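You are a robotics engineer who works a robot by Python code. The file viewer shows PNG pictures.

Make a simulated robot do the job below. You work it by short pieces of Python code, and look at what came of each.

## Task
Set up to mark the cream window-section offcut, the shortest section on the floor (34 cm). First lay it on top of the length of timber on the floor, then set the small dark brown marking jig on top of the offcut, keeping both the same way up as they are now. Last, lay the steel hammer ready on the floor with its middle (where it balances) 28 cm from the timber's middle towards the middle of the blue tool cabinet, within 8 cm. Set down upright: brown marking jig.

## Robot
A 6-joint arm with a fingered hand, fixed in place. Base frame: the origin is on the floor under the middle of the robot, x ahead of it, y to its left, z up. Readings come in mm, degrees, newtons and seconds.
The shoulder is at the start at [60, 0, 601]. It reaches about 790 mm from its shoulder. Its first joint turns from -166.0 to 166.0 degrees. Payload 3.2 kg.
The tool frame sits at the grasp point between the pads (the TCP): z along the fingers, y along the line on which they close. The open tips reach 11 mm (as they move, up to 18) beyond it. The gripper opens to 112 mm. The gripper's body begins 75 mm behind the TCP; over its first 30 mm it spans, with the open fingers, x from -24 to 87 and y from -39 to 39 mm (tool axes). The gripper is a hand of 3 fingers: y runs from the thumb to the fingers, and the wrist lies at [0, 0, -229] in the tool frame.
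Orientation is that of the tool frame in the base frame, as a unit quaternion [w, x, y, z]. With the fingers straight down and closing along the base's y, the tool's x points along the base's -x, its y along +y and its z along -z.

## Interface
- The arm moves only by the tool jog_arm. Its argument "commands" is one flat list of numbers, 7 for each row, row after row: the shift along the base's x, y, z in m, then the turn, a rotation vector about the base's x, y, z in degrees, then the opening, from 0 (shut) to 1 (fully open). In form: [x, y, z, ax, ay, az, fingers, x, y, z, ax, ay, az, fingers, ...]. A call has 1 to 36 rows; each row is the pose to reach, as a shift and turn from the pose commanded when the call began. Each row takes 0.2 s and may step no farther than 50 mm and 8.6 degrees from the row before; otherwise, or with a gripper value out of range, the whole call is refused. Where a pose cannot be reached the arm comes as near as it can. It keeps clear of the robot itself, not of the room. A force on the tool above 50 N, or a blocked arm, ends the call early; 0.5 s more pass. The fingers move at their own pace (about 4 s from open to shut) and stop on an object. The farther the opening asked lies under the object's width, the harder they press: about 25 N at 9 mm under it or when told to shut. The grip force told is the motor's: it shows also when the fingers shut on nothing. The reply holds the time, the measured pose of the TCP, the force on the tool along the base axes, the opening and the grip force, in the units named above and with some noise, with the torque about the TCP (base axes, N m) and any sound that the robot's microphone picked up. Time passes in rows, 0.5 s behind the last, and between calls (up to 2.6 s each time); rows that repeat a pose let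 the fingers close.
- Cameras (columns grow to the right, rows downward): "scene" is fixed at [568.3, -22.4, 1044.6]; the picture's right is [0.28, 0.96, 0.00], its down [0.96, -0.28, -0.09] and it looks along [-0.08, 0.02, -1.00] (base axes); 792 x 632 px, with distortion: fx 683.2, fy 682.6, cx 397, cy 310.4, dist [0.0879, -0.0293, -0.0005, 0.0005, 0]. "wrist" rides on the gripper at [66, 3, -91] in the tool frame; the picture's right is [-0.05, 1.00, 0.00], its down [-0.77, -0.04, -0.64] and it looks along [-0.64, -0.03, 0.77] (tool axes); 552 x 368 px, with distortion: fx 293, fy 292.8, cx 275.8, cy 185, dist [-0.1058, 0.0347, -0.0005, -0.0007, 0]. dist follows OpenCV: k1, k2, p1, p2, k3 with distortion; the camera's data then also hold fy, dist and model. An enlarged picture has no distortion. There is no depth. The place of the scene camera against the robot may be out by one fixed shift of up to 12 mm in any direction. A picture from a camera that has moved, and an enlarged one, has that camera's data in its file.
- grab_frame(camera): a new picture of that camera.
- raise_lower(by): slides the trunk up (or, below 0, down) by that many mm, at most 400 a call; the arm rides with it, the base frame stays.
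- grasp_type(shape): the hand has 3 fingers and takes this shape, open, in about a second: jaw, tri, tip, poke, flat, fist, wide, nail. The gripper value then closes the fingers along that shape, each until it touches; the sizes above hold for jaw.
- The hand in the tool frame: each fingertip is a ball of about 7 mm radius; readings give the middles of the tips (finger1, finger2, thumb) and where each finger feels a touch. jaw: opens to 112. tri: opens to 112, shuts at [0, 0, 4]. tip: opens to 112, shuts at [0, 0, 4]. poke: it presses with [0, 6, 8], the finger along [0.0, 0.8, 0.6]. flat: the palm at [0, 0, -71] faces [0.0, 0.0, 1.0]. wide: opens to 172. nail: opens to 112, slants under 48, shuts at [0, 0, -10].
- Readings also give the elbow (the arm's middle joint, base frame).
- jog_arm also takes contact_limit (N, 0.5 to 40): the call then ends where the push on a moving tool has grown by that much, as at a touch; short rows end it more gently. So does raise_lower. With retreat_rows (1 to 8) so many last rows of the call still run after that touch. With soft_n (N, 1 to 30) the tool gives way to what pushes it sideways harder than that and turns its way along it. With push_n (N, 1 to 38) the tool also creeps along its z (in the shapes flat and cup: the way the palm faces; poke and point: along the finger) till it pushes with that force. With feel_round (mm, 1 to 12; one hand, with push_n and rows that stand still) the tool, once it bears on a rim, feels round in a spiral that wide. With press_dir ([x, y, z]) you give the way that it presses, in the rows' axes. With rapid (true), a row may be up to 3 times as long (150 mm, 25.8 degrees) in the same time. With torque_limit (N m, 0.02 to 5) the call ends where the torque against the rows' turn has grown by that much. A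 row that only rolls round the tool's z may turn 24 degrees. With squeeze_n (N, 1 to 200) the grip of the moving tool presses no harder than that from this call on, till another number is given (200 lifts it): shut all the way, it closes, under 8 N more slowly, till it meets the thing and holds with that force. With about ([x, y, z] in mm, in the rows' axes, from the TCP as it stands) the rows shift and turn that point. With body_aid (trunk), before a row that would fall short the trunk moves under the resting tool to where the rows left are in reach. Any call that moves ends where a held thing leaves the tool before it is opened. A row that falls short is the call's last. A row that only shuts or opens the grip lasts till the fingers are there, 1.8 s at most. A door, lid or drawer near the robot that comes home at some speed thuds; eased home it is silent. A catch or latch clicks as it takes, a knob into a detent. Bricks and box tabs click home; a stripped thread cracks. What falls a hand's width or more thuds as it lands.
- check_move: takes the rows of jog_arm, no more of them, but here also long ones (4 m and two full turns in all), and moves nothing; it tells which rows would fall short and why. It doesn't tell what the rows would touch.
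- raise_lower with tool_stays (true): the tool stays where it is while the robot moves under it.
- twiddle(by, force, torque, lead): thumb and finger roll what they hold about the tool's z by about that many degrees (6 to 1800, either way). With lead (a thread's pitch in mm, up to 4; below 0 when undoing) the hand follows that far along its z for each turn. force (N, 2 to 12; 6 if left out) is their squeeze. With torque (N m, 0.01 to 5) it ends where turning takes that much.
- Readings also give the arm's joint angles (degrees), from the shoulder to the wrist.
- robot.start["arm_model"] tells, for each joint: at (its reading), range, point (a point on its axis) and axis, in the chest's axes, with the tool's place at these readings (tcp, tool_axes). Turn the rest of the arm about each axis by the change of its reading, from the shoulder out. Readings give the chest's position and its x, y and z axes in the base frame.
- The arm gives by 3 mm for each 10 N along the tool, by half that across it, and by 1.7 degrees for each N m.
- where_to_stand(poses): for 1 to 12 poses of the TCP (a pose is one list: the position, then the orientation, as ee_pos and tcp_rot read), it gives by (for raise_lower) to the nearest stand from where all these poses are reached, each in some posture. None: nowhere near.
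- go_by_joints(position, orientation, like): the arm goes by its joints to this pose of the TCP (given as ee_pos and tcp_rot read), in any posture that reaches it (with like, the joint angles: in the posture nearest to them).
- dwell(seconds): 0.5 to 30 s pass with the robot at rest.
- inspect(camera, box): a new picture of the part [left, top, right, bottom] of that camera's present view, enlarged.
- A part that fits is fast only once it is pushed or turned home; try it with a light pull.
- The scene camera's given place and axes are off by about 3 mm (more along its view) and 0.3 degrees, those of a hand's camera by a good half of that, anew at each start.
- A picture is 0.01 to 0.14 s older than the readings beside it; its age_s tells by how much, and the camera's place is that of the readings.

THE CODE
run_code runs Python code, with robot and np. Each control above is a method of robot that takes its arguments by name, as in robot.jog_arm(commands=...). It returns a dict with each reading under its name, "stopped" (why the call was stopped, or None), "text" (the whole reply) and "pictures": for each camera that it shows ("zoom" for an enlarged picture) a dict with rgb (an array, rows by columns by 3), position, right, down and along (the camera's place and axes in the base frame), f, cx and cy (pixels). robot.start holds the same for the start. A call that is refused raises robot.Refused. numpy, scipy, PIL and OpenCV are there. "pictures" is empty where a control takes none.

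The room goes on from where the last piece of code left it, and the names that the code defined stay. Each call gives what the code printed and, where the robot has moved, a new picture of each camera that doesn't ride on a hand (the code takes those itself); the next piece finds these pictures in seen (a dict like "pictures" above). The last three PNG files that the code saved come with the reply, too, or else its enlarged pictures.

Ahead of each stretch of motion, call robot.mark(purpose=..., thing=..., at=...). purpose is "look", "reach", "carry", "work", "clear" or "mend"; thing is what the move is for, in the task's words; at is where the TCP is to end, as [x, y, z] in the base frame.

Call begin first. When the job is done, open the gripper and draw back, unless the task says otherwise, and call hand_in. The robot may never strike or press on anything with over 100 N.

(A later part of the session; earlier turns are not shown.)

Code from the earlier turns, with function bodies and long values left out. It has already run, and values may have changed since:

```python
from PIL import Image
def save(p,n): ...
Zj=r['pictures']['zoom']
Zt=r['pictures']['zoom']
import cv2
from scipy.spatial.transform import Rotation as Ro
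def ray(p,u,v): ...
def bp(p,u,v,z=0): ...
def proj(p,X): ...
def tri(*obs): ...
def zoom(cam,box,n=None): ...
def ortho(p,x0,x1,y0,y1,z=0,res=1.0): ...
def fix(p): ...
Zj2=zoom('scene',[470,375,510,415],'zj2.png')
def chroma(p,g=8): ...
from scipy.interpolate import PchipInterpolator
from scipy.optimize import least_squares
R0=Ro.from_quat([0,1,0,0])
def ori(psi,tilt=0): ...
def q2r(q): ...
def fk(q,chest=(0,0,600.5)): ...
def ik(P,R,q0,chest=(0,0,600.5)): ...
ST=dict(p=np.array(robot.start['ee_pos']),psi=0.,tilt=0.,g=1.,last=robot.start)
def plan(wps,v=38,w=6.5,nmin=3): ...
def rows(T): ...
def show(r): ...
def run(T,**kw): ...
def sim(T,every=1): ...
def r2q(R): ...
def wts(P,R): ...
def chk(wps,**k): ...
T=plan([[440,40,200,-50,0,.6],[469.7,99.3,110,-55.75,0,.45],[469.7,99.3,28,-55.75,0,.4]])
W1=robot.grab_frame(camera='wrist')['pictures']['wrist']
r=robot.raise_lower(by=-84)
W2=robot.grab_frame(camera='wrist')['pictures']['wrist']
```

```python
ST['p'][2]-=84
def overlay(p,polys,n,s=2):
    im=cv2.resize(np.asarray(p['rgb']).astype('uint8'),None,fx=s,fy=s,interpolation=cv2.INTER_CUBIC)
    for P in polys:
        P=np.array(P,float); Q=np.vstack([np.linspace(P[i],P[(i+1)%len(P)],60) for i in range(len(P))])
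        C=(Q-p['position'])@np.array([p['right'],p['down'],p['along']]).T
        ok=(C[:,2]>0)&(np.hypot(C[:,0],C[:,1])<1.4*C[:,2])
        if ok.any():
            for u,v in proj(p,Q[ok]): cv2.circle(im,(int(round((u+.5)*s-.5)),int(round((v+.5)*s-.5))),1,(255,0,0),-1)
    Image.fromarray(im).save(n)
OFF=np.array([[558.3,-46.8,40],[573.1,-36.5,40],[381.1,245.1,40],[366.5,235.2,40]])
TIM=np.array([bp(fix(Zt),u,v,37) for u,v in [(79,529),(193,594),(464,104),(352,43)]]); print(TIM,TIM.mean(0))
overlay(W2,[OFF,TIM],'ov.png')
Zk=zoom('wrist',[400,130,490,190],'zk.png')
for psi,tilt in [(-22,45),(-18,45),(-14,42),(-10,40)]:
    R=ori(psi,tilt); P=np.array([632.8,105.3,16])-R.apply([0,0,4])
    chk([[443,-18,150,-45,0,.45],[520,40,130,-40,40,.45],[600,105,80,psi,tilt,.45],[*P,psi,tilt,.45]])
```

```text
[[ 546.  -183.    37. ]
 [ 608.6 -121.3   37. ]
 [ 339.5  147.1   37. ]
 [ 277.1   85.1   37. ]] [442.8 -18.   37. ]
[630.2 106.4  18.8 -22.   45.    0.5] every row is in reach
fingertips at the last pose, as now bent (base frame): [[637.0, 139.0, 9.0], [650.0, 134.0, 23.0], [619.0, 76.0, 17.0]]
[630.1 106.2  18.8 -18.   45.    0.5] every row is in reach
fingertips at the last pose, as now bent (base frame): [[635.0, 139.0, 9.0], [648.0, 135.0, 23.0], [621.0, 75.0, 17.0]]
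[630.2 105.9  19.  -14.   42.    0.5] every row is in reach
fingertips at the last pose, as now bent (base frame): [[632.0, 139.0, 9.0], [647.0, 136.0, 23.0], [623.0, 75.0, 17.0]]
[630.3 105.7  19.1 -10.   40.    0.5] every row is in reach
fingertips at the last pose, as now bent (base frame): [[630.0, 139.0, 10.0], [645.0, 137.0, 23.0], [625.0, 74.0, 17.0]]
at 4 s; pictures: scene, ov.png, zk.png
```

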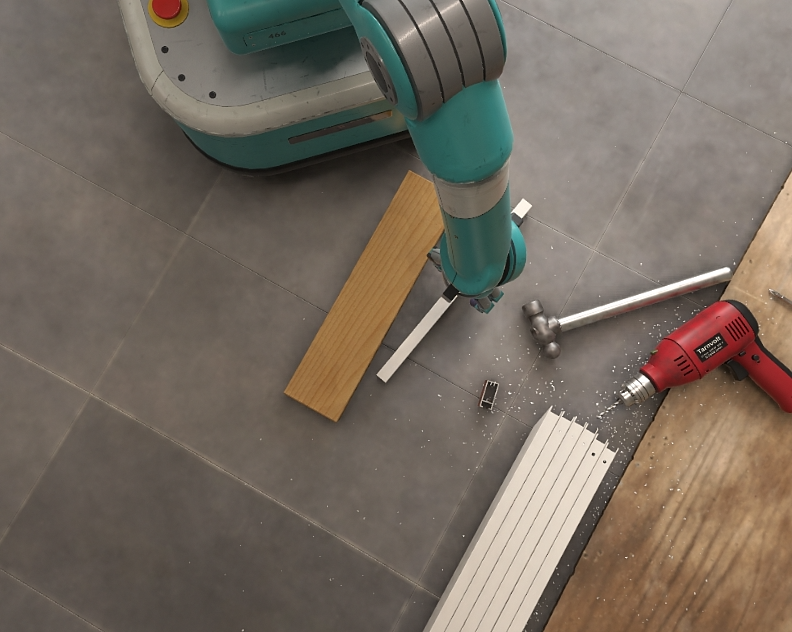

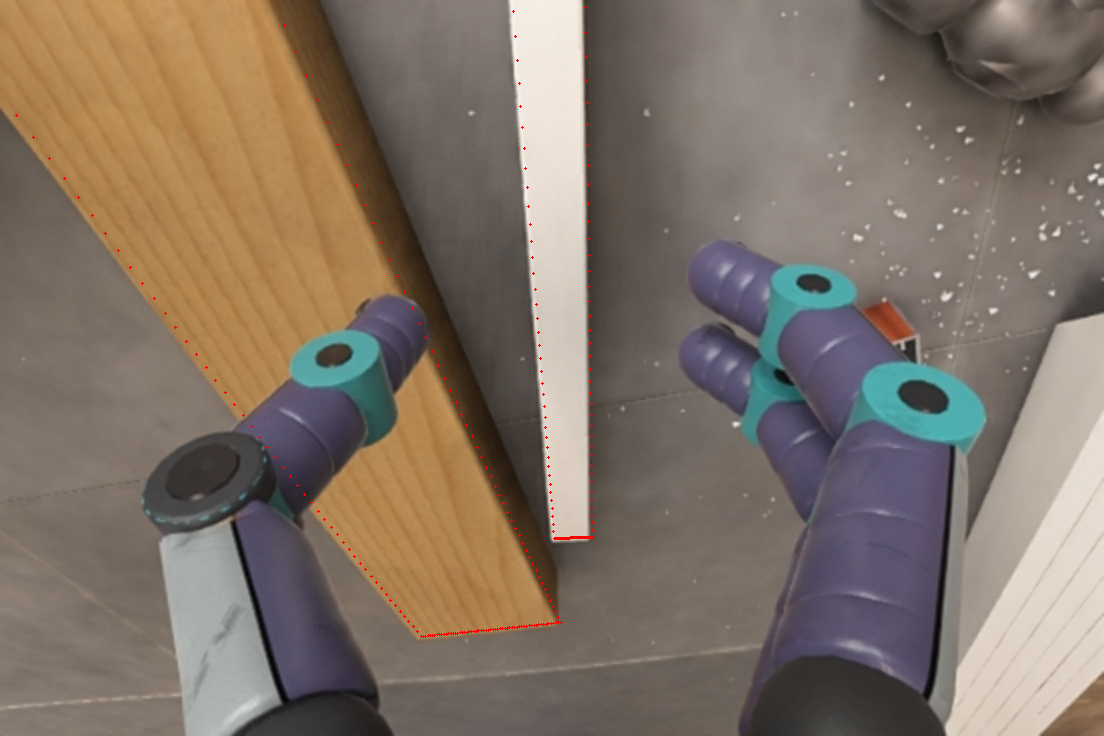

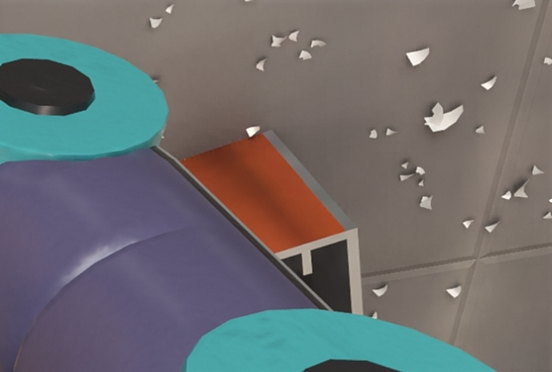

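```python
print('jig top corner',tri((fix(Zj),480,214),(Zk,357,228)))
r=run(plan([[469.7,99.3,28,-55.75,0,.30]],v=22))
g=[469.7,99.3,28,-55.75,0,0.]
r=run([g,g],squeeze_n=15)
W3=robot.grab_frame(camera='wrist')['pictures']['wrist']; overlay(W3,[OFF,TIM],'ov.png')
```

```text
jig top corner (array([620.7, 123. ,  27.1]), [0.8, 0.8])
{'stopped': None, 'clock': 5.9, 'ee_pos': [467.2, 101.6, 26.2], 'tcp_rot': [-0.001, 0.468, 0.884, -0.001], 'wrist_force': [-0.3, -0.9, 0.5], 'moment': [-0.03, -0.02, 0.01], 'finger_gap': 32.0, 'gripper_force': 0.0, 'shape': 'jaw', 'fingertips': [[10.5, 23.1, 4.6], [-10.0, 22.9, 5.1], [-0.1, -24.3, 3.2]], 'joint angles': [-13.9, 89.4, 0.0, 69.7, -6.1, 24.5, -26.5], "joints allow a turn about the tool's z of": [200.0, -140.0], 'trunk travel left (down, up)': [0.0, 590.0], 'chest position': [-0.3, 0.9, 517.5]}
{'stopped': None, 'clock': 7.3, 'ee_pos': [467.2, 101.6, 26.0], 'tcp_rot': [-0.001, 0.468, 0.884, -0.001], 'wrist_force': [-0.8, 0.1, -0.4], 'mean force': [0.28, 0.08, 0.09], 'moment': [-0.02, -0.01, -0.02], 'finger_gap': 13.4, 'gripper_force': 15.0, 'shape': 'jaw', 'fingertips': [[10.2, 13.0, 3.8], [-9.2, 12.3, 4.1], [0.7, -14.8, 3.3]], 'touch': [[9.8, 8.4, 4.0], [-9.4, 8.8, 4.2], [0.1, -9.1, 3.4]], 'joint angles': [-13.9, 89.4, 0.0, 69.8, -6.0, 24.3, -26.5], "joints allow a turn about the tool's z of": [200.0, -140.0], 'trunk travel left (down, up)': [0.0, 590.0], 'chest position': [-0.3, 0.9, 517.4]}
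at 7 s; pictures: scene, ov.png
```

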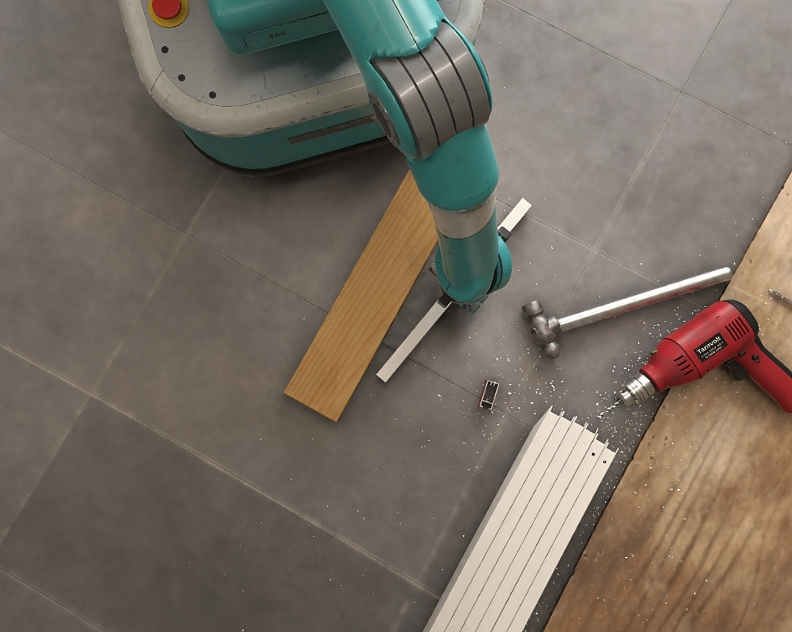

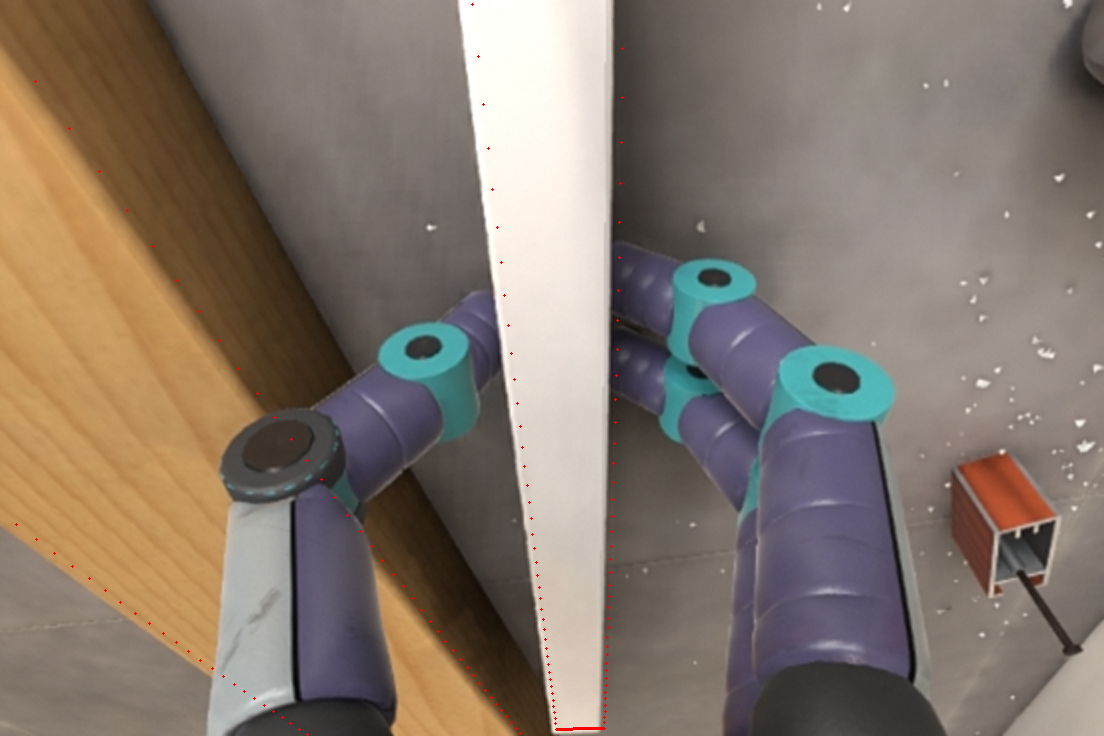

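```python
Zk3=zoom('wrist',[400,215,552,340],'zk3.png')
Zk4=zoom('wrist',[465,220,545,305],'zk4.png')
ST['p']=np.array([467.2,101.6,26.1])
robot.mark(purpose='carry',thing='cream window-section offcut',at=[440.7,-15.3,63])
r=run(plan([[467.2,101.6,62,-55.75,0,0],[463,85,92,-54,0,0],[444,-2,94,-46,0,0],[440.7,-15.3,73,-44.9,0,0]],v=[16,20,26,16]))
W4=robot.grab_frame(camera='wrist')['pictures']['wrist']; overlay(W4,[TIM],'ov.png')
```

```text
{'stopped': None, 'clock': 10.0, 'ee_pos': [444.2, -17.0, 78.4], 'tcp_rot': [-0.001, 0.382, 0.924, -0.001], 'wrist_force': [0.6, -0.5, -2.5], 'moment': [0.02, -0.01, 0.01], 'finger_gap': 13.4, 'gripper_force': 15.2, 'shape': 'jaw', 'fingertips': [[10.2, 13.0, 3.8], [-9.2, 12.3, 4.1], [0.7, -14.8, 3.3]], 'touch': [[10.1, 9.0, 4.0], [-9.9, 9.3, 4.1], [0.4, -9.2, 2.6]], 'joint angles': [2.5, 76.7, 0.0, 91.0, -3.5, 14.4, -51.3], "joints allow a turn about the tool's z of": [220.0, -120.0], 'trunk travel left (down, up)': [0.0, 590.0], 'chest position': [-0.3, 0.9, 517.5]}
at 10 s; pictures: scene, zk3.png, zk4.png, ov.png
```

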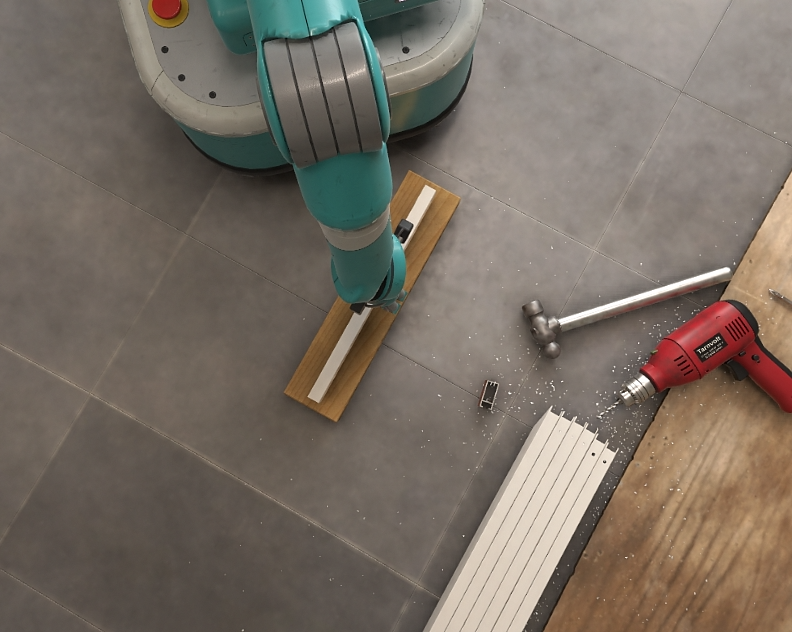

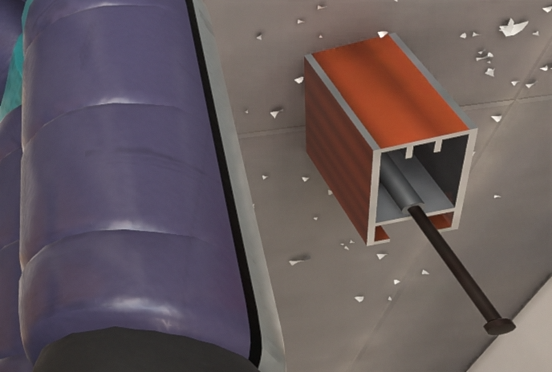

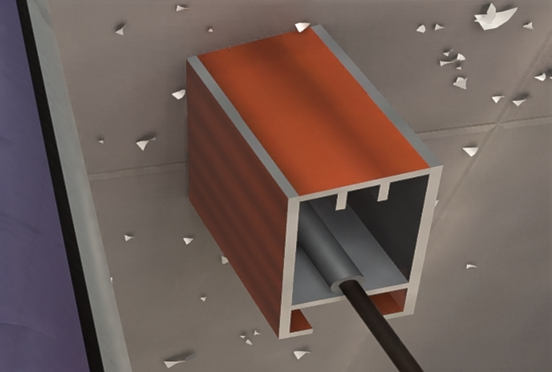

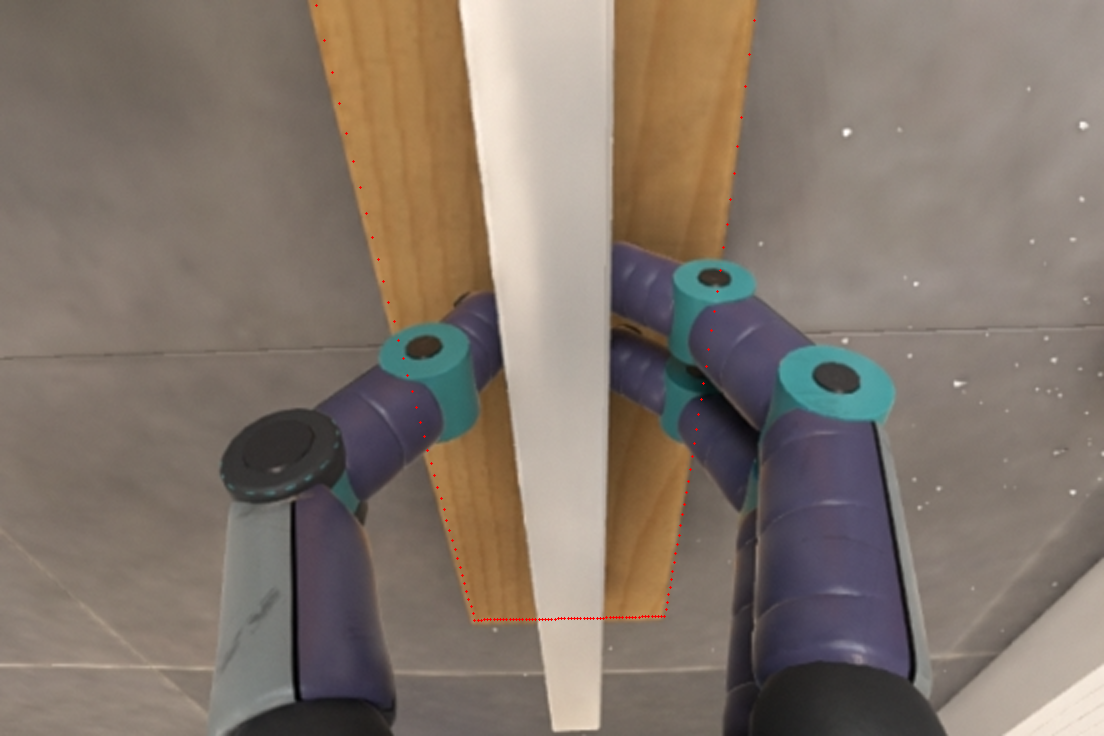

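```python
ST['p']=np.array(ST['last']['ee_pos'],float)
T=[[443,-16.5,z,-44.9,0,0] for z in (74,70,67,65,63.5,62,60.5,59)]
r=run(T,contact_limit=3.5)
W5=robot.grab_frame(camera='wrist')['pictures']['wrist']; overlay(W5,[TIM],'ov.png')
```

```text
STOPPED clock: 11.4
ee_pos: [441.8, -15.0, 63.2]
tcp_rot: [-0.001, 0.382, 0.924, -0.001]
wrist_force: [0.1, -0.5, 0.5]
moment: [-0.02, -0.01, 0.0]
finger_gap: 13.5
gripper_force: 15.4
shape: jaw
fingertips: [[10.2, 13.0, 3.8], [-9.2, 12.3, 4.1], [0.7, -14.8, 3.3]]
touch: [[10.2, 8.8, 4.6], [-10.2, 9.6, 4.0], [0.5, -8.5, 4.0]]
joint angles: [2.3, 78.9, 0.0, 89.6, -3.3, 13.4, -50.8]
elbow: [357.5, -14.1, 543.1]
joints allow a turn about the tool's z of: [220.0, -120.0]
trunk travel left (down, up): [-1.0, 589.0]
chest position: [-0.3, 0.9, 517.4]
chest axes: [[1.0, -0.0001, 0.0], [0.0001, 1.0, -0.0001], [0.0, 0.0001, 1.0]]
stopped in row 5: the force on the tool changed by as much as was asked; the commanded pose now lies on the row's line, as far along as the tool got
at 11 s; pictures: scene, ov.png
```

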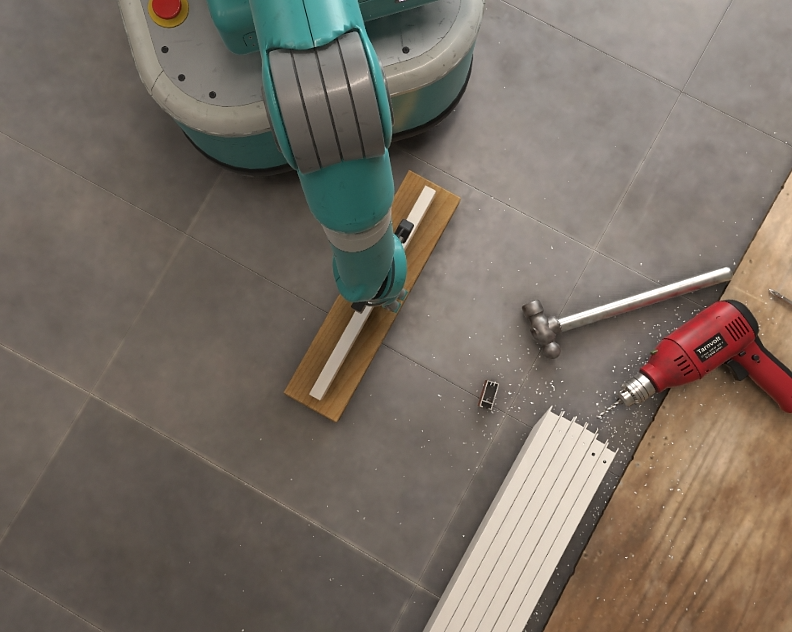

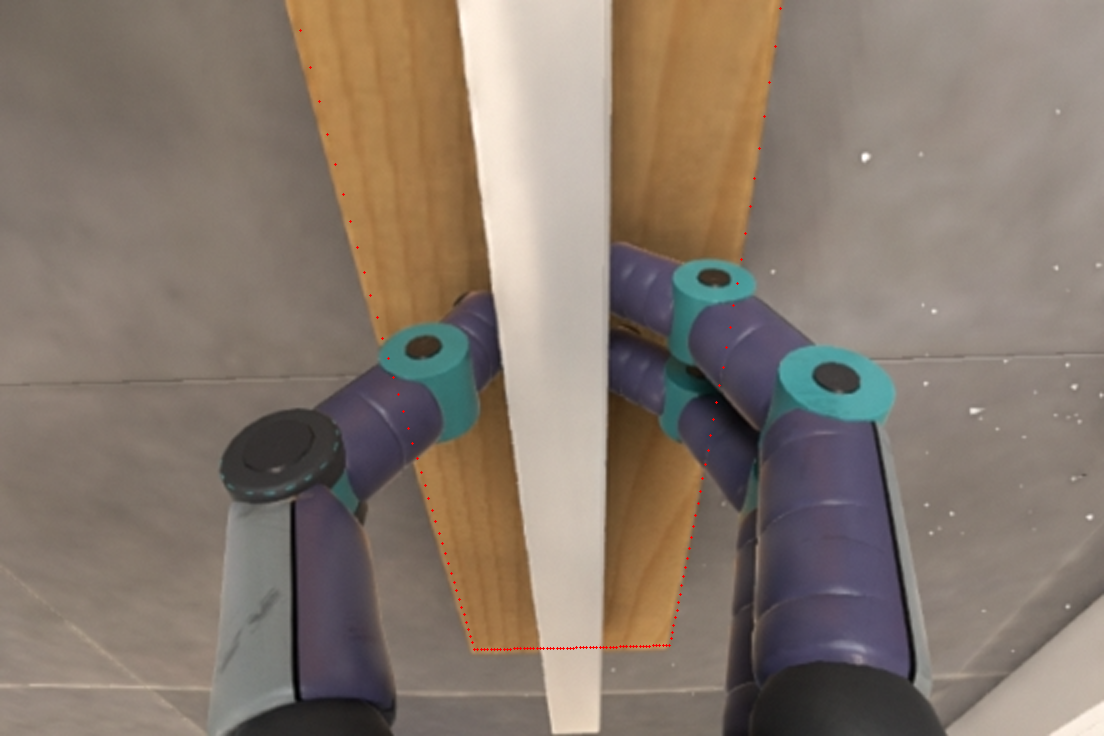

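```python
Z=fix(Zj2)
pairs=[((356,80),(289,199)),((541,140),(443,166)),((417,550),(414,313)),((232,491),(279,338))]
JT=[]
for a,b in pairs:
    X,e=tri((Z,*a),(Zk4,*b)); print(X,e); JT.append(X)
JT=np.array(JT); print(JT.mean(0)); d=(JT[2]+JT[3]-JT[0]-JT[1])/2; print(np.degrees(np.arctan2(d[1],d[0])),np.linalg.norm(d))
print('bottom',bp(Zk4,187,58,0),bp(Zk4,321,26,0),bp(Zk4,189,199,0))
print('nail head',tri((Z,400,405),(Zk3,500,326)),'nail foot',tri((Z,361,397),(Zk4,347,284)))
print('from Zk', bp(Zk,272,130,0), tri((Zk,357,228),(Zk4,443,166)))
# finger joints in tool frame (approx, from the wrist picture)
def tool(X,r):
    return q2r(r['tcp_rot']).inv().apply(np.array(X)-np.array(r['ee_pos']))
r=ST['last']
def onx(p,u,v,x,r):
    o,d=ray(p,u,v); o=tool(o,r); d=q2r(r['tcp_rot']).inv().apply(d); return o+d*(x-o[0])/d[0]
print('thumb DIP',onx(W5,211.5,173.5,10,r),'PIP',onx(W5,138,226,12,r),'finger DIP',onx(W5,357,139,18,r),'PIP',onx(W5,418,189,19,r))
```

```text
[610.8 107.9  26.6] [0.8, 0.8]
[621.  122.9  26.5] [0.9, 0.9]
[654.1 100.8  26.9] [0.8, 0.8]
[644.1  85.8  26.9] [0.8, 0.8]
[632.5 104.3  26.7]
-33.63880504162307 39.93826994481078
bottom [613.  106.4   0. ] [623.5 121.3   0. ] [647.   83.8   0. ]
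nail head (array([638.9, 100.2,  51.1]), [0.9, 0.9]) nail foot (array([639.1,  99.8,  26.3]), [0.9, 0.9])
from Zk [622.6 121.8  -0. ] (array([621.5, 122. ,  26. ]), [0.1, 0.1])
thumb DIP [ 10.  -21.9 -17. ] PIP [ 12.  -37.3 -41.6] finger DIP [ 18.   25.7 -12.2] PIP [ 19.   35.2 -38.8]
at 11 s; pictures: none, as the robot has not moved
```

```python
def ori(psi,tilt=0,beta=0): return Ro.from_euler('z',psi,degrees=True)*Ro.from_euler('y',-tilt,degrees=True)*R0*Ro.from_euler('x',-beta,degrees=True)
ST['beta']=0.
def plan(wps,v=38,w=6.5,nmin=3):
    """wps: [x,y,z,psi,tilt,beta,grip]"""
    A=np.array([[*ST['p'],ST['psi'],ST['tilt'],ST['beta'],ST['g']]]+[list(x) for x in wps],float)
    d=np.diff(A,axis=0); vv=np.broadcast_to(v,(len(d),))
    ang=lambda A:np.array([np.degrees((ori(*A[i+1,3:6])*ori(*A[i,3:6]).inv()).magnitude()) for i in range(len(A)-1)])
    L=np.maximum(np.maximum(np.linalg.norm(d[:,:3],axis=1)/vv,np.linalg.norm(d[:,3:6],axis=1)/w),0.3)
    s=np.r_[0,np.cumsum(L)]; f=PchipInterpolator(s,A)
    n=max(nmin,int(np.ceil(s[-1]))+1)
    while True:
        sp=np.minimum(np.minimum(np.arange(1,n+1),np.arange(n,0,-1))/2.5,1); T=f(np.cumsum(sp)/sp.sum()*s[-1])
        B=np.vstack([A[0],T]); D=np.diff(B,axis=0)
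        if np.linalg.norm(D[:,:3],axis=1).max()<49 and ang(B).max()<8.4: return T
        n+=1
def rows(T):
    Rc=ori(ST['psi'],ST['tilt'],ST['beta']); out=[]
    for t in T: out+= [*((t[:3]-ST['p'])/1000),*(ori(*t[3:6])*Rc.inv()).as_rotvec(degrees=True),float(np.clip(t[6],0,1))]
    return [float(x) for x in out]
def angles(R):
    s=least_squares(lambda a:(ori(*a)*R.inv()).as_rotvec(),[ST['psi'],ST['tilt'],ST['beta']]); return s.x
def run(T,**kw):
    T=np.atleast_2d(np.array(T,float))
    r=robot.jog_arm(commands=rows(T),**kw); t=T[-1]
    ST.update(p=t[:3].copy(),psi=t[3],tilt=t[4],beta=t[5],g=t[6],last=r)
    if r['stopped']: ST['p']=np.array(r['ee_pos'],float); print('STOPPED',r['text'])
    else: show(r)
    print('aim',t,'angles',angles(q2r(r['tcp_rot'])))
    return r
def sim(T,every=1):
    q=np.array(ST['last']['joint angles'],float); ch=(0,0,ST['last']['chest position'][2])
    for i,t in enumerate(T):
        R=ori(*t[3:6]); q,e=ik(t[:3],R,q,ch)
        if i%every==0 or i==len(T)-1: print(t,q,round(e,1),'cam corner',t[:3]+R.apply([87,3,-75]))
JC=np.array([633.0,103.8]); JA=-33.65; ju=np.array([np.cos(np.radians(JA)),np.sin(np.radians(JA))])
for th in (30,33,36,40,45):
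    out=[]
    for b in (6,8,10,12,14,16,18):
        R=ori(JA,th,b); P=np.r_[JC-5*ju,14.5]-R.apply([0,0,4]); out.append(np.linalg.norm(P-R.apply([0,0,229])-[60,0,517]))
    print(th,np.array(out))
R=ori(JA,38,12); PJ=np.r_[JC-5*ju,14.5]-R.apply([0,0,4]); print(PJ)
T=plan([[441.8,-15,104,-44.9,0,0,.36],[480,5,135,-43,12,-3,.36],[570,75,110,-37,30,4,.36],[*(PJ+[-12,5,30]),JA,38,12,.36],[*PJ,JA,38,12,.36]],v=[18,30,36,28,15],w=5)
sim(T); r=chk(T)
```

```text
30 [569.5 564.9 560.6 556.6 552.9 549.6 546.7]
33 [567.6 562.9 558.6 554.6 551.  547.7 544.7]
36 [566.3 561.7 557.4 553.4 549.7 546.5 543.5]
40 [565.9 561.2 556.9 552.9 549.3 546.  543. ]
45 [567.1 562.4 558.1 554.1 550.5 547.2 544.2]
[626.4 107.2  17.6]
[441.8 -15.   71.1 -44.9   0.    0.    0.1] [  2.2  77.4  -0.   90.9  -3.4  13.5 -50.7] 0.0 cam corner [382.3  48.5 146.1]
[441.8 -15.   85.9 -44.9   0.    0.    0.3] [  2.2  74.7   0.   93.3  -3.5  14.  -50.9] 0.0 cam corner [382.3  48.5 160.9]
[441.8 -15.  102.2 -44.9   0.    0.    0.4] [  2.2  71.7   0.   95.6  -3.7  14.7 -51. ] 0.0 cam corner [382.3  48.5 177.2]
[448.7 -11.7 117.8 -44.6   2.3  -0.8   0.4] [  0.4  69.    0.   97.  -13.6  15.1 -40. ] 0.0 cam corner [387.4  54.4 189.1]
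[466.7  -2.4 131.4 -43.7   8.2  -2.5   0.4] [ -4.   67.5   0.   96.5 -36.6  16.8 -15.1] 0.0 cam corner [401.1  68.9 193.1]
[485.6   8.5 134.8 -42.7  13.4  -2.9   0.4] [ -7.6  68.2   0.   94.3 -52.9  19.    2.1] 0.0 cam corner [415.3  82.7 187.4]
[507.   23.9 131.8 -41.3  18.1  -1.9   0.4] [-10.9  70.2   0.   91.  -65.6  20.6  15.2] 0.0 cam corner [431.1  98.  175.9]
[530.7  42.7 125.8 -39.8  22.7  -0.1   0.4] [-13.9  73.2   0.   86.5 -77.1  22.2  26.3] 0.0 cam corner [448.8 114.9 161.4]
[553.6  61.5 117.8 -38.2  27.    2.1   0.4] [-16.3  76.9   0.   81.5 -86.9  23.8  34.9] 0.0 cam corner [466.  130.6 145.2]
[572.7  77.2 108.3 -36.8  30.5   4.3   0.4] [-17.9  80.6   0.   76.4 -94.9  25.1  41.3] 0.0 cam corner [480.5 142.8 128.8]
[589.5  92.9  90.6 -35.4  33.9   7.4   0.4] [ -19.2   85.9    0.    70.4 -105.8   25.9   50.2] 0.0 cam corner [492.8 153.4 104. ]
[604.3 106.6  67.1 -34.2  36.8  10.6   0.4] [ -19.8   92.7    0.    62.3 -114.3   26.3   56.4] 0.0 cam corner [503.7 161.7  74.4]
[614.6 112.2  47.  -33.6  38.   12.    0.4] [ -19.8   98.9    0.    53.  -112.2   25.4   53.2] 0.0 cam corner [512.6 164.9  51.7]
[621.6 111.7  32.2 -33.6  38.   12.    0.4] [ -19.4  104.3    0.    43.6 -102.1   24.3   42.6] 0.0 cam corner [519.6 164.4  37. ]
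[625.4 109.4  22.1 -33.6  38.   12.    0.4] [-19.  108.5   0.   36.1 -93.7  23.9  33.5] 0.0 cam corner [523.4 162.1  26.8]
[626.4 107.2  17.6 -33.6  38.   12.    0.4] [-18.7 110.3   0.   32.9 -90.4  23.8  29.7] 0.0 cam corner [524.4 159.9  22.3]
[626.4 107.2  17.6 -33.6  38.   12.    0.4] every row is in reach
fingertips at the last pose, as now bent (base frame): [[627.0, 122.0, 12.0], [640.0, 113.0, 24.0], [621.0, 94.0, 14.0]]
at 11 s; pictures: scene
```

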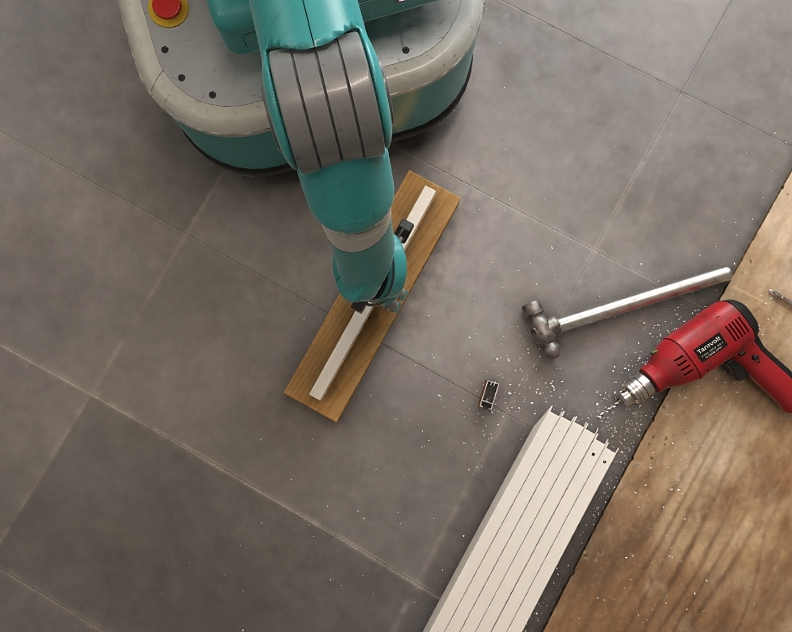

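```python
GJ=(-29.5,33,9.5)
R=ori(*GJ); PJ=np.r_[JC-5*ju,13]-R.apply([0,0,4]); print(PJ,np.linalg.norm(PJ-R.apply([0,0,229])-[60,0,517]))
robot.mark(purpose='clear',thing='cream window-section offcut',at=[441.8,-15,104])
r=run([[*ST['p'],-44.9,0,0,.34]])
robot.mark(purpose='reach',thing='small dark brown marking jig',at=[float(x) for x in PJ])
T=plan([[441.8,-15,104,-44.9,0,0,.34],[480,5,135,-42,10,-2,.34],[570,75,110,-34,26,3,.34],[*(PJ+[-12,7,32]),*GJ,.34]],v=[18,30,36,26],w=5)
r=run(T)
W6=robot.grab_frame(camera='wrist')['pictures']['wrist']
jv=np.array([-ju[1],ju[0]])
def box(c,u,L,W,z): 
    v=np.array([-u[1],u[0]]); return np.array([[*(c+a*L/2*u+b*W/2*v),z] for a,b in [(-1,-1),(-1,1),(1,1),(1,-1)]])
overlay(W6,[box(JC,ju,40,18,25),box(JC,ju,40,18,0)],'ov.png')
```

```text
[626.6 107.1  16.3] 556.3213187455734
{'stopped': None, 'clock': 12.8, 'ee_pos': [441.8, -14.9, 63.1], 'tcp_rot': [-0.001, 0.382, 0.924, -0.001], 'wrist_force': [0.4, -0.1, 1.0], 'mean force': [-0.15, -0.09, 0.22], 'moment': [0.01, 0.03, 0.02], 'finger_gap': 36.5, 'gripper_force': 0.0, 'shape': 'jaw', 'fingertips': [[9.8, 25.3, 5.3], [-10.0, 24.8, 4.9], [-0.2, -27.1, 4.0]], 'joint angles': [2.3, 78.9, 0.0, 89.6, -3.3, 13.4, -50.7], "joints allow a turn about the tool's z of": [220.0, -120.0], 'trunk travel left (down, up)': [-1.0, 589.0], 'chest position': [-0.3, 0.9, 517.5]}
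aim [441.8 -15.   63.2 -44.9   0.    0.    0.3] angles [-44.9  -0.1  -0.1]
{'stopped': None, 'clock': 15.8, 'ee_pos': [611.3, 113.8, 50.6], 'tcp_rot': [0.293, 0.221, 0.93, 0.003], 'wrist_force': [-0.1, -0.5, -0.7], 'moment': [0.03, 0.0, -0.02], 'finger_gap': 37.0, 'gripper_force': 0.1, 'shape': 'jaw', 'fingertips': [[9.8, 25.3, 5.3], [-10.0, 25.9, 5.2], [-0.2, -27.1, 4.0]], 'joint angles': [-18.5, 96.7, 0.0, 53.6, -96.4, 19.5, 37.1], "joints allow a turn about the tool's z of": [130.0, -210.0], 'trunk travel left (down, up)': [-1.0, 589.0], 'chest position': [-0.3, 0.9, 517.5]}
aim [614.6 114.1  48.3 -29.5  33.    9.5   0.3] angles [-29.5  32.9   9.3]
at 16 s; pictures: scene, ov.png
```

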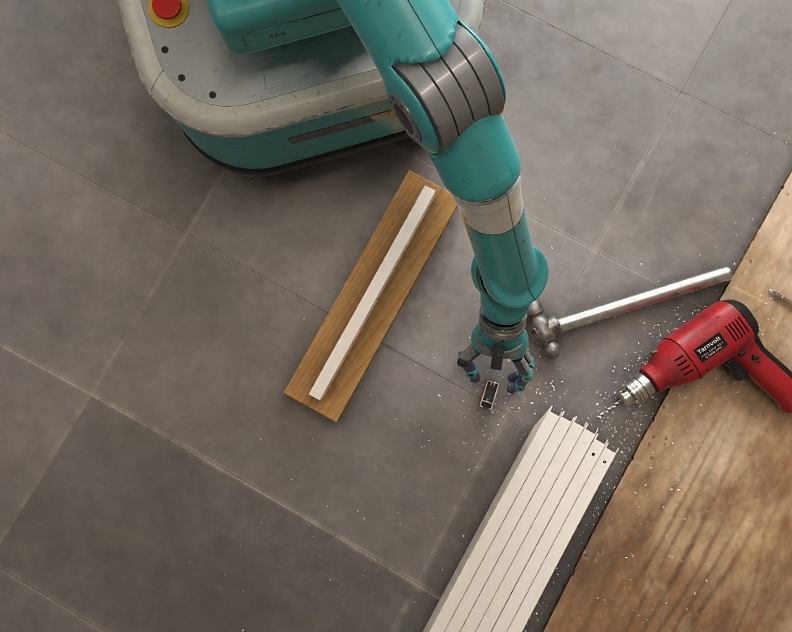

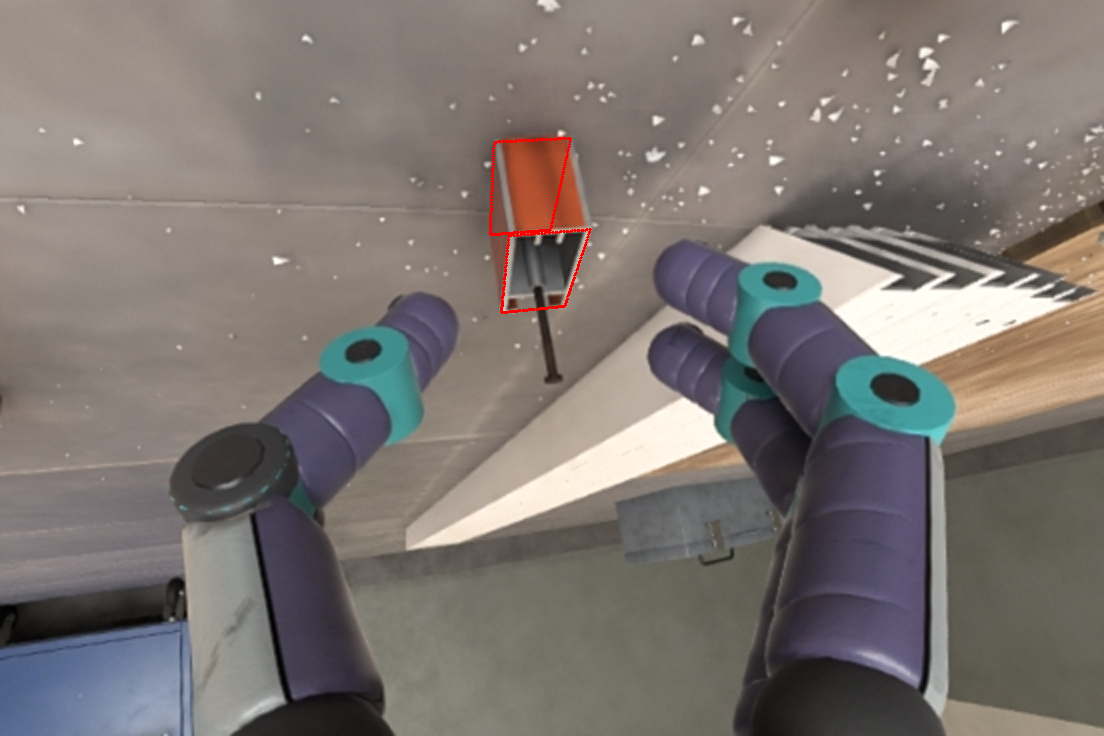

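```python
Zc1=zoom('wrist',[0,270,130,368]); Image.fromarray(Zc1['rgb'].astype('uint8')).save('zc1.png')
Zk6=zoom('wrist',[205,55,340,200])
print(bp(W6,88,289),bp(W6,4,303))
ST['p']=np.array(ST['last']['ee_pos'],float)
T=plan([[*(PJ+[-2,1.5,14]),*GJ,.30],[*(PJ+[0,0,1]),*GJ,.28]],v=[12,7]); print(T); chk(T)
r=run(T,contact_limit=4)
W7=robot.grab_frame(camera='wrist')['pictures']['wrist']
overlay(W7,[box(JC,ju,40,18,25),box(JC,ju,40,18,0)],'ov.png')
def tips(r): return q2r(r['tcp_rot']).apply(np.array(r['fingertips']))+np.array(r['ee_pos'])
t=tips(r); print(np.c_[(t[:,:2]-JC)@ju,(t[:,:2]-JC)@jv,t[:,2]])
```

```text
[ 1601.  -1646.4     0. ] [ 1483.7 -2435.2     0. ]
[[615.5 112.3  45.5 -29.5  33.    9.5   0.3]
 [622.2 109.7  36.1 -29.5  33.    9.5   0.3]
 [625.5 108.   26.5 -29.5  33.    9.5   0.3]
 [626.5 107.2  20.  -29.5  33.    9.5   0.3]
 [626.6 107.1  17.3 -29.5  33.    9.5   0.3]]
[626.6 107.1  17.3 -29.5  33.    9.5   0.3] every row is in reach
fingertips at the last pose, as now bent (base frame): [[635.0, 133.0, 10.0], [650.0, 125.0, 21.0], [620.0, 82.0, 9.0]]
{'stopped': None, 'clock': 17.9, 'ee_pos': [628.4, 107.2, 15.5], 'tcp_rot': [0.293, 0.22, 0.93, 0.004], 'wrist_force': [-0.2, 0.0, -0.4], 'moment': [0.0, -0.02, 0.0], 'finger_gap': 31.1, 'gripper_force': 0.1, 'shape': 'jaw', 'fingertips': [[10.0, 23.1, 5.8], [-9.9, 22.7, 4.8], [-0.1, -24.4, 3.2]], 'joint angles': [-16.9, 111.7, 0.0, 26.3, -61.3, 22.7, -2.6], "joints allow a turn about the tool's z of": [180.0, -170.0], 'trunk travel left (down, up)': [-1.0, 589.0], 'chest position': [-0.3, 0.9, 517.5]}
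aim [626.6 107.1  17.3 -29.5  33.    9.5   0.3] angles [-29.4  32.9   9.4]
[[-14.8  23.4   8.4]
 [  1.4  24.1  20. ]
 [ -0.  -22.9   9.6]]
at 18 s; pictures: scene, zc1.png, ov.png
```

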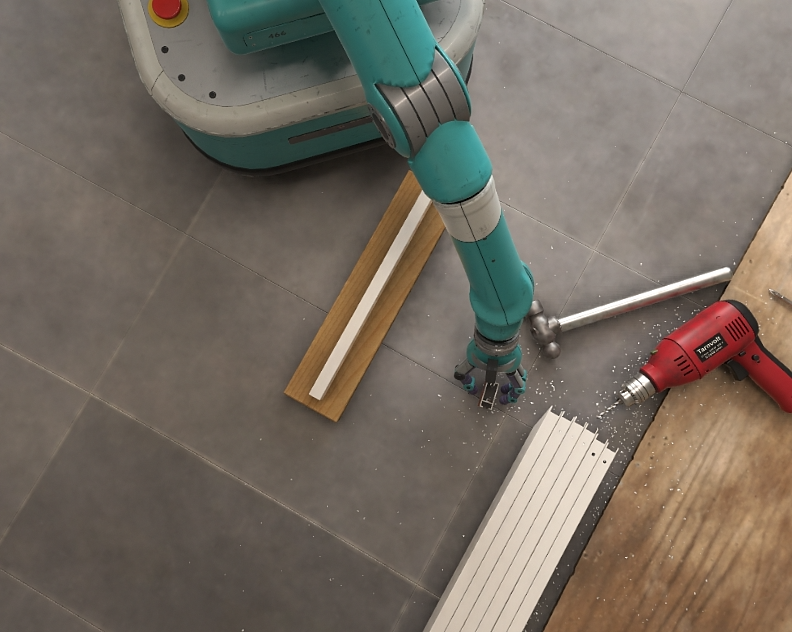

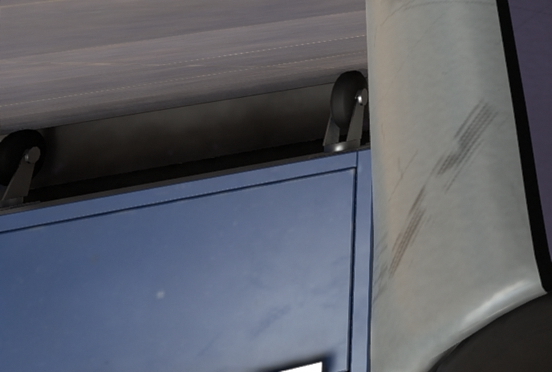

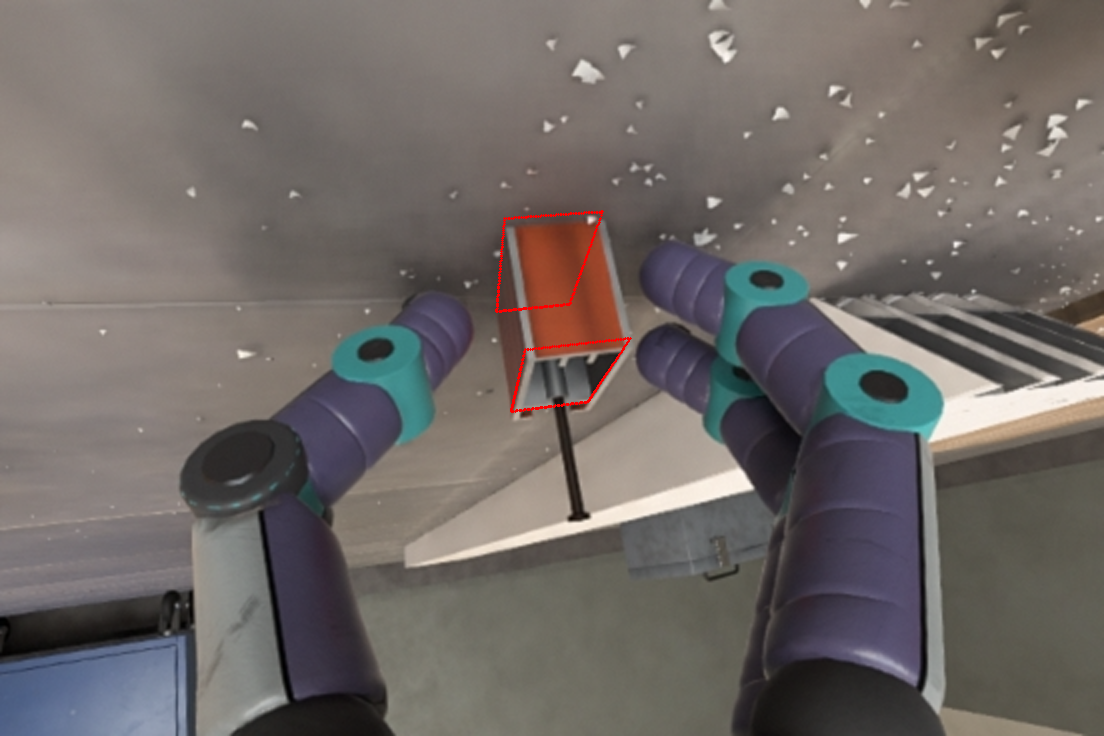

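```python
JB=[200,95,360,270]
Zk7=zoom('wrist',JB,'zk7.png')
ST['p']=np.array(ST['last']['ee_pos'],float)
g=[*ST['p'],*GJ,0.]
r=run([g,g],squeeze_n=6)
Zk8=zoom('wrist',JB,'zk8.png'); RG=r
t=tips(r); print(np.c_[(t[:,:2]-JC)@ju,(t[:,:2]-JC)@jv,t[:,2]])
Zs=zoom('scene',[450,360,530,430],'zs.png')
```

```text
{'stopped': None, 'clock': 19.3, 'ee_pos': [628.5, 107.3, 15.6], 'tcp_rot': [0.294, 0.221, 0.93, 0.004], 'wrist_force': [-0.6, -0.4, -0.3], 'mean force': [-0.2, 0.02, 0.18], 'moment': [0.04, 0.01, 0.01], 'finger_gap': 14.5, 'gripper_force': 6.1, 'shape': 'jaw', 'fingertips': [[9.1, 13.8, 3.9], [-10.1, 13.7, 4.0], [0.5, -14.6, 2.2]], 'touch': [[10.0, 9.4, 4.0], [-10.4, 9.0, 3.8], [-0.7, -9.1, 4.3]], 'joint angles': [-16.9, 111.7, 0.0, 26.3, -61.4, 22.7, -2.5], "joints allow a turn about the tool's z of": [180.0, -170.0], 'trunk travel left (down, up)': [-1.0, 589.0], 'chest position': [-0.3, 0.9, 517.4]}
aim [628.4 107.2  15.5 -29.5  33.    9.5   0. ] angles [-29.5  33.    9.4]
[[-13.5  14.2   9.3]
 [  2.7  15.2  19.7]
 [ -2.6 -13.4  11.5]]
at 19 s; pictures: scene, zk7.png, zk8.png, zs.png
```

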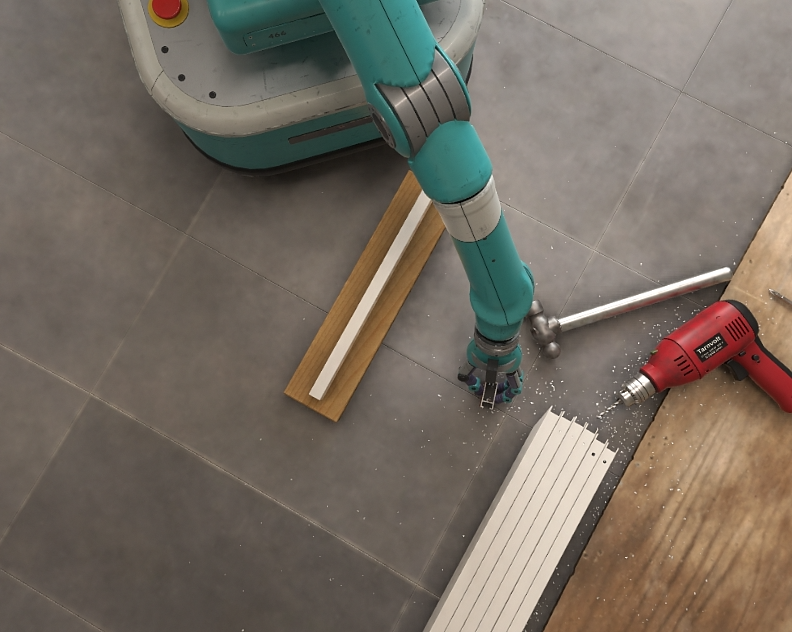

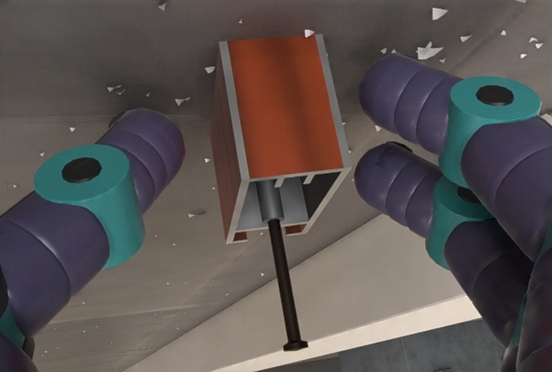

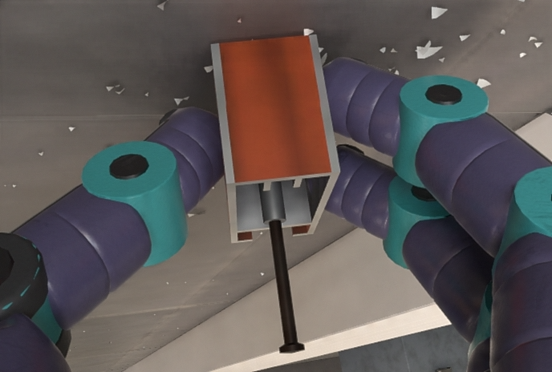

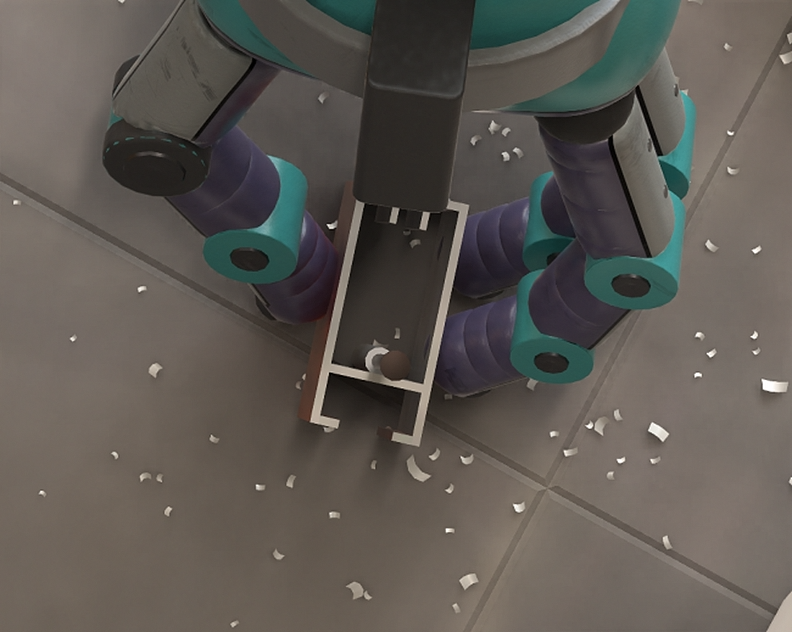

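```python
JM=np.array([[-20,-9,0],[-20,9,0],[-20,-9,25],[-20,9,25],[20,-9,25],[20,9,25],[7.8,0,49.5]],float)
def pnp(p,uv,c0,psi0,M=JM):
    uv=np.array(uv,float)
    def f(x): return (proj(p,Ro.from_euler('ZYX',x[3:],degrees=True).apply(M)+x[:3])-uv).ravel()
    s=least_squares(f,[*c0,psi0,0,0]); print('pose',s.x,'res',np.abs(s.fun).max().round(1)); return s.x
x7=pnp(Zk7,[(218,41),(323,34),(242,182),(351,170),(226,244),(307,233),(296,346)],[*JC,0],JA)
x8=pnp(Zk8,[(210,43),(317,34),(226,184),(340,174),(230,243),(315,233),(291,348)],[*JC,0],JA)
Zo3=zoom('scene',[285,370,345,420],'zo3.png'); Zo4=zoom('scene',[400,165,460,215],'zo4.png')
```

```text
pose [633.  104.    2.1 -33.5  -0.   -0.1] res 1.1
pose [632.7 104.8   2.6 -28.3   0.3   2.4] res 1.8
at 19 s; pictures: zo3.png, zo4.png
```

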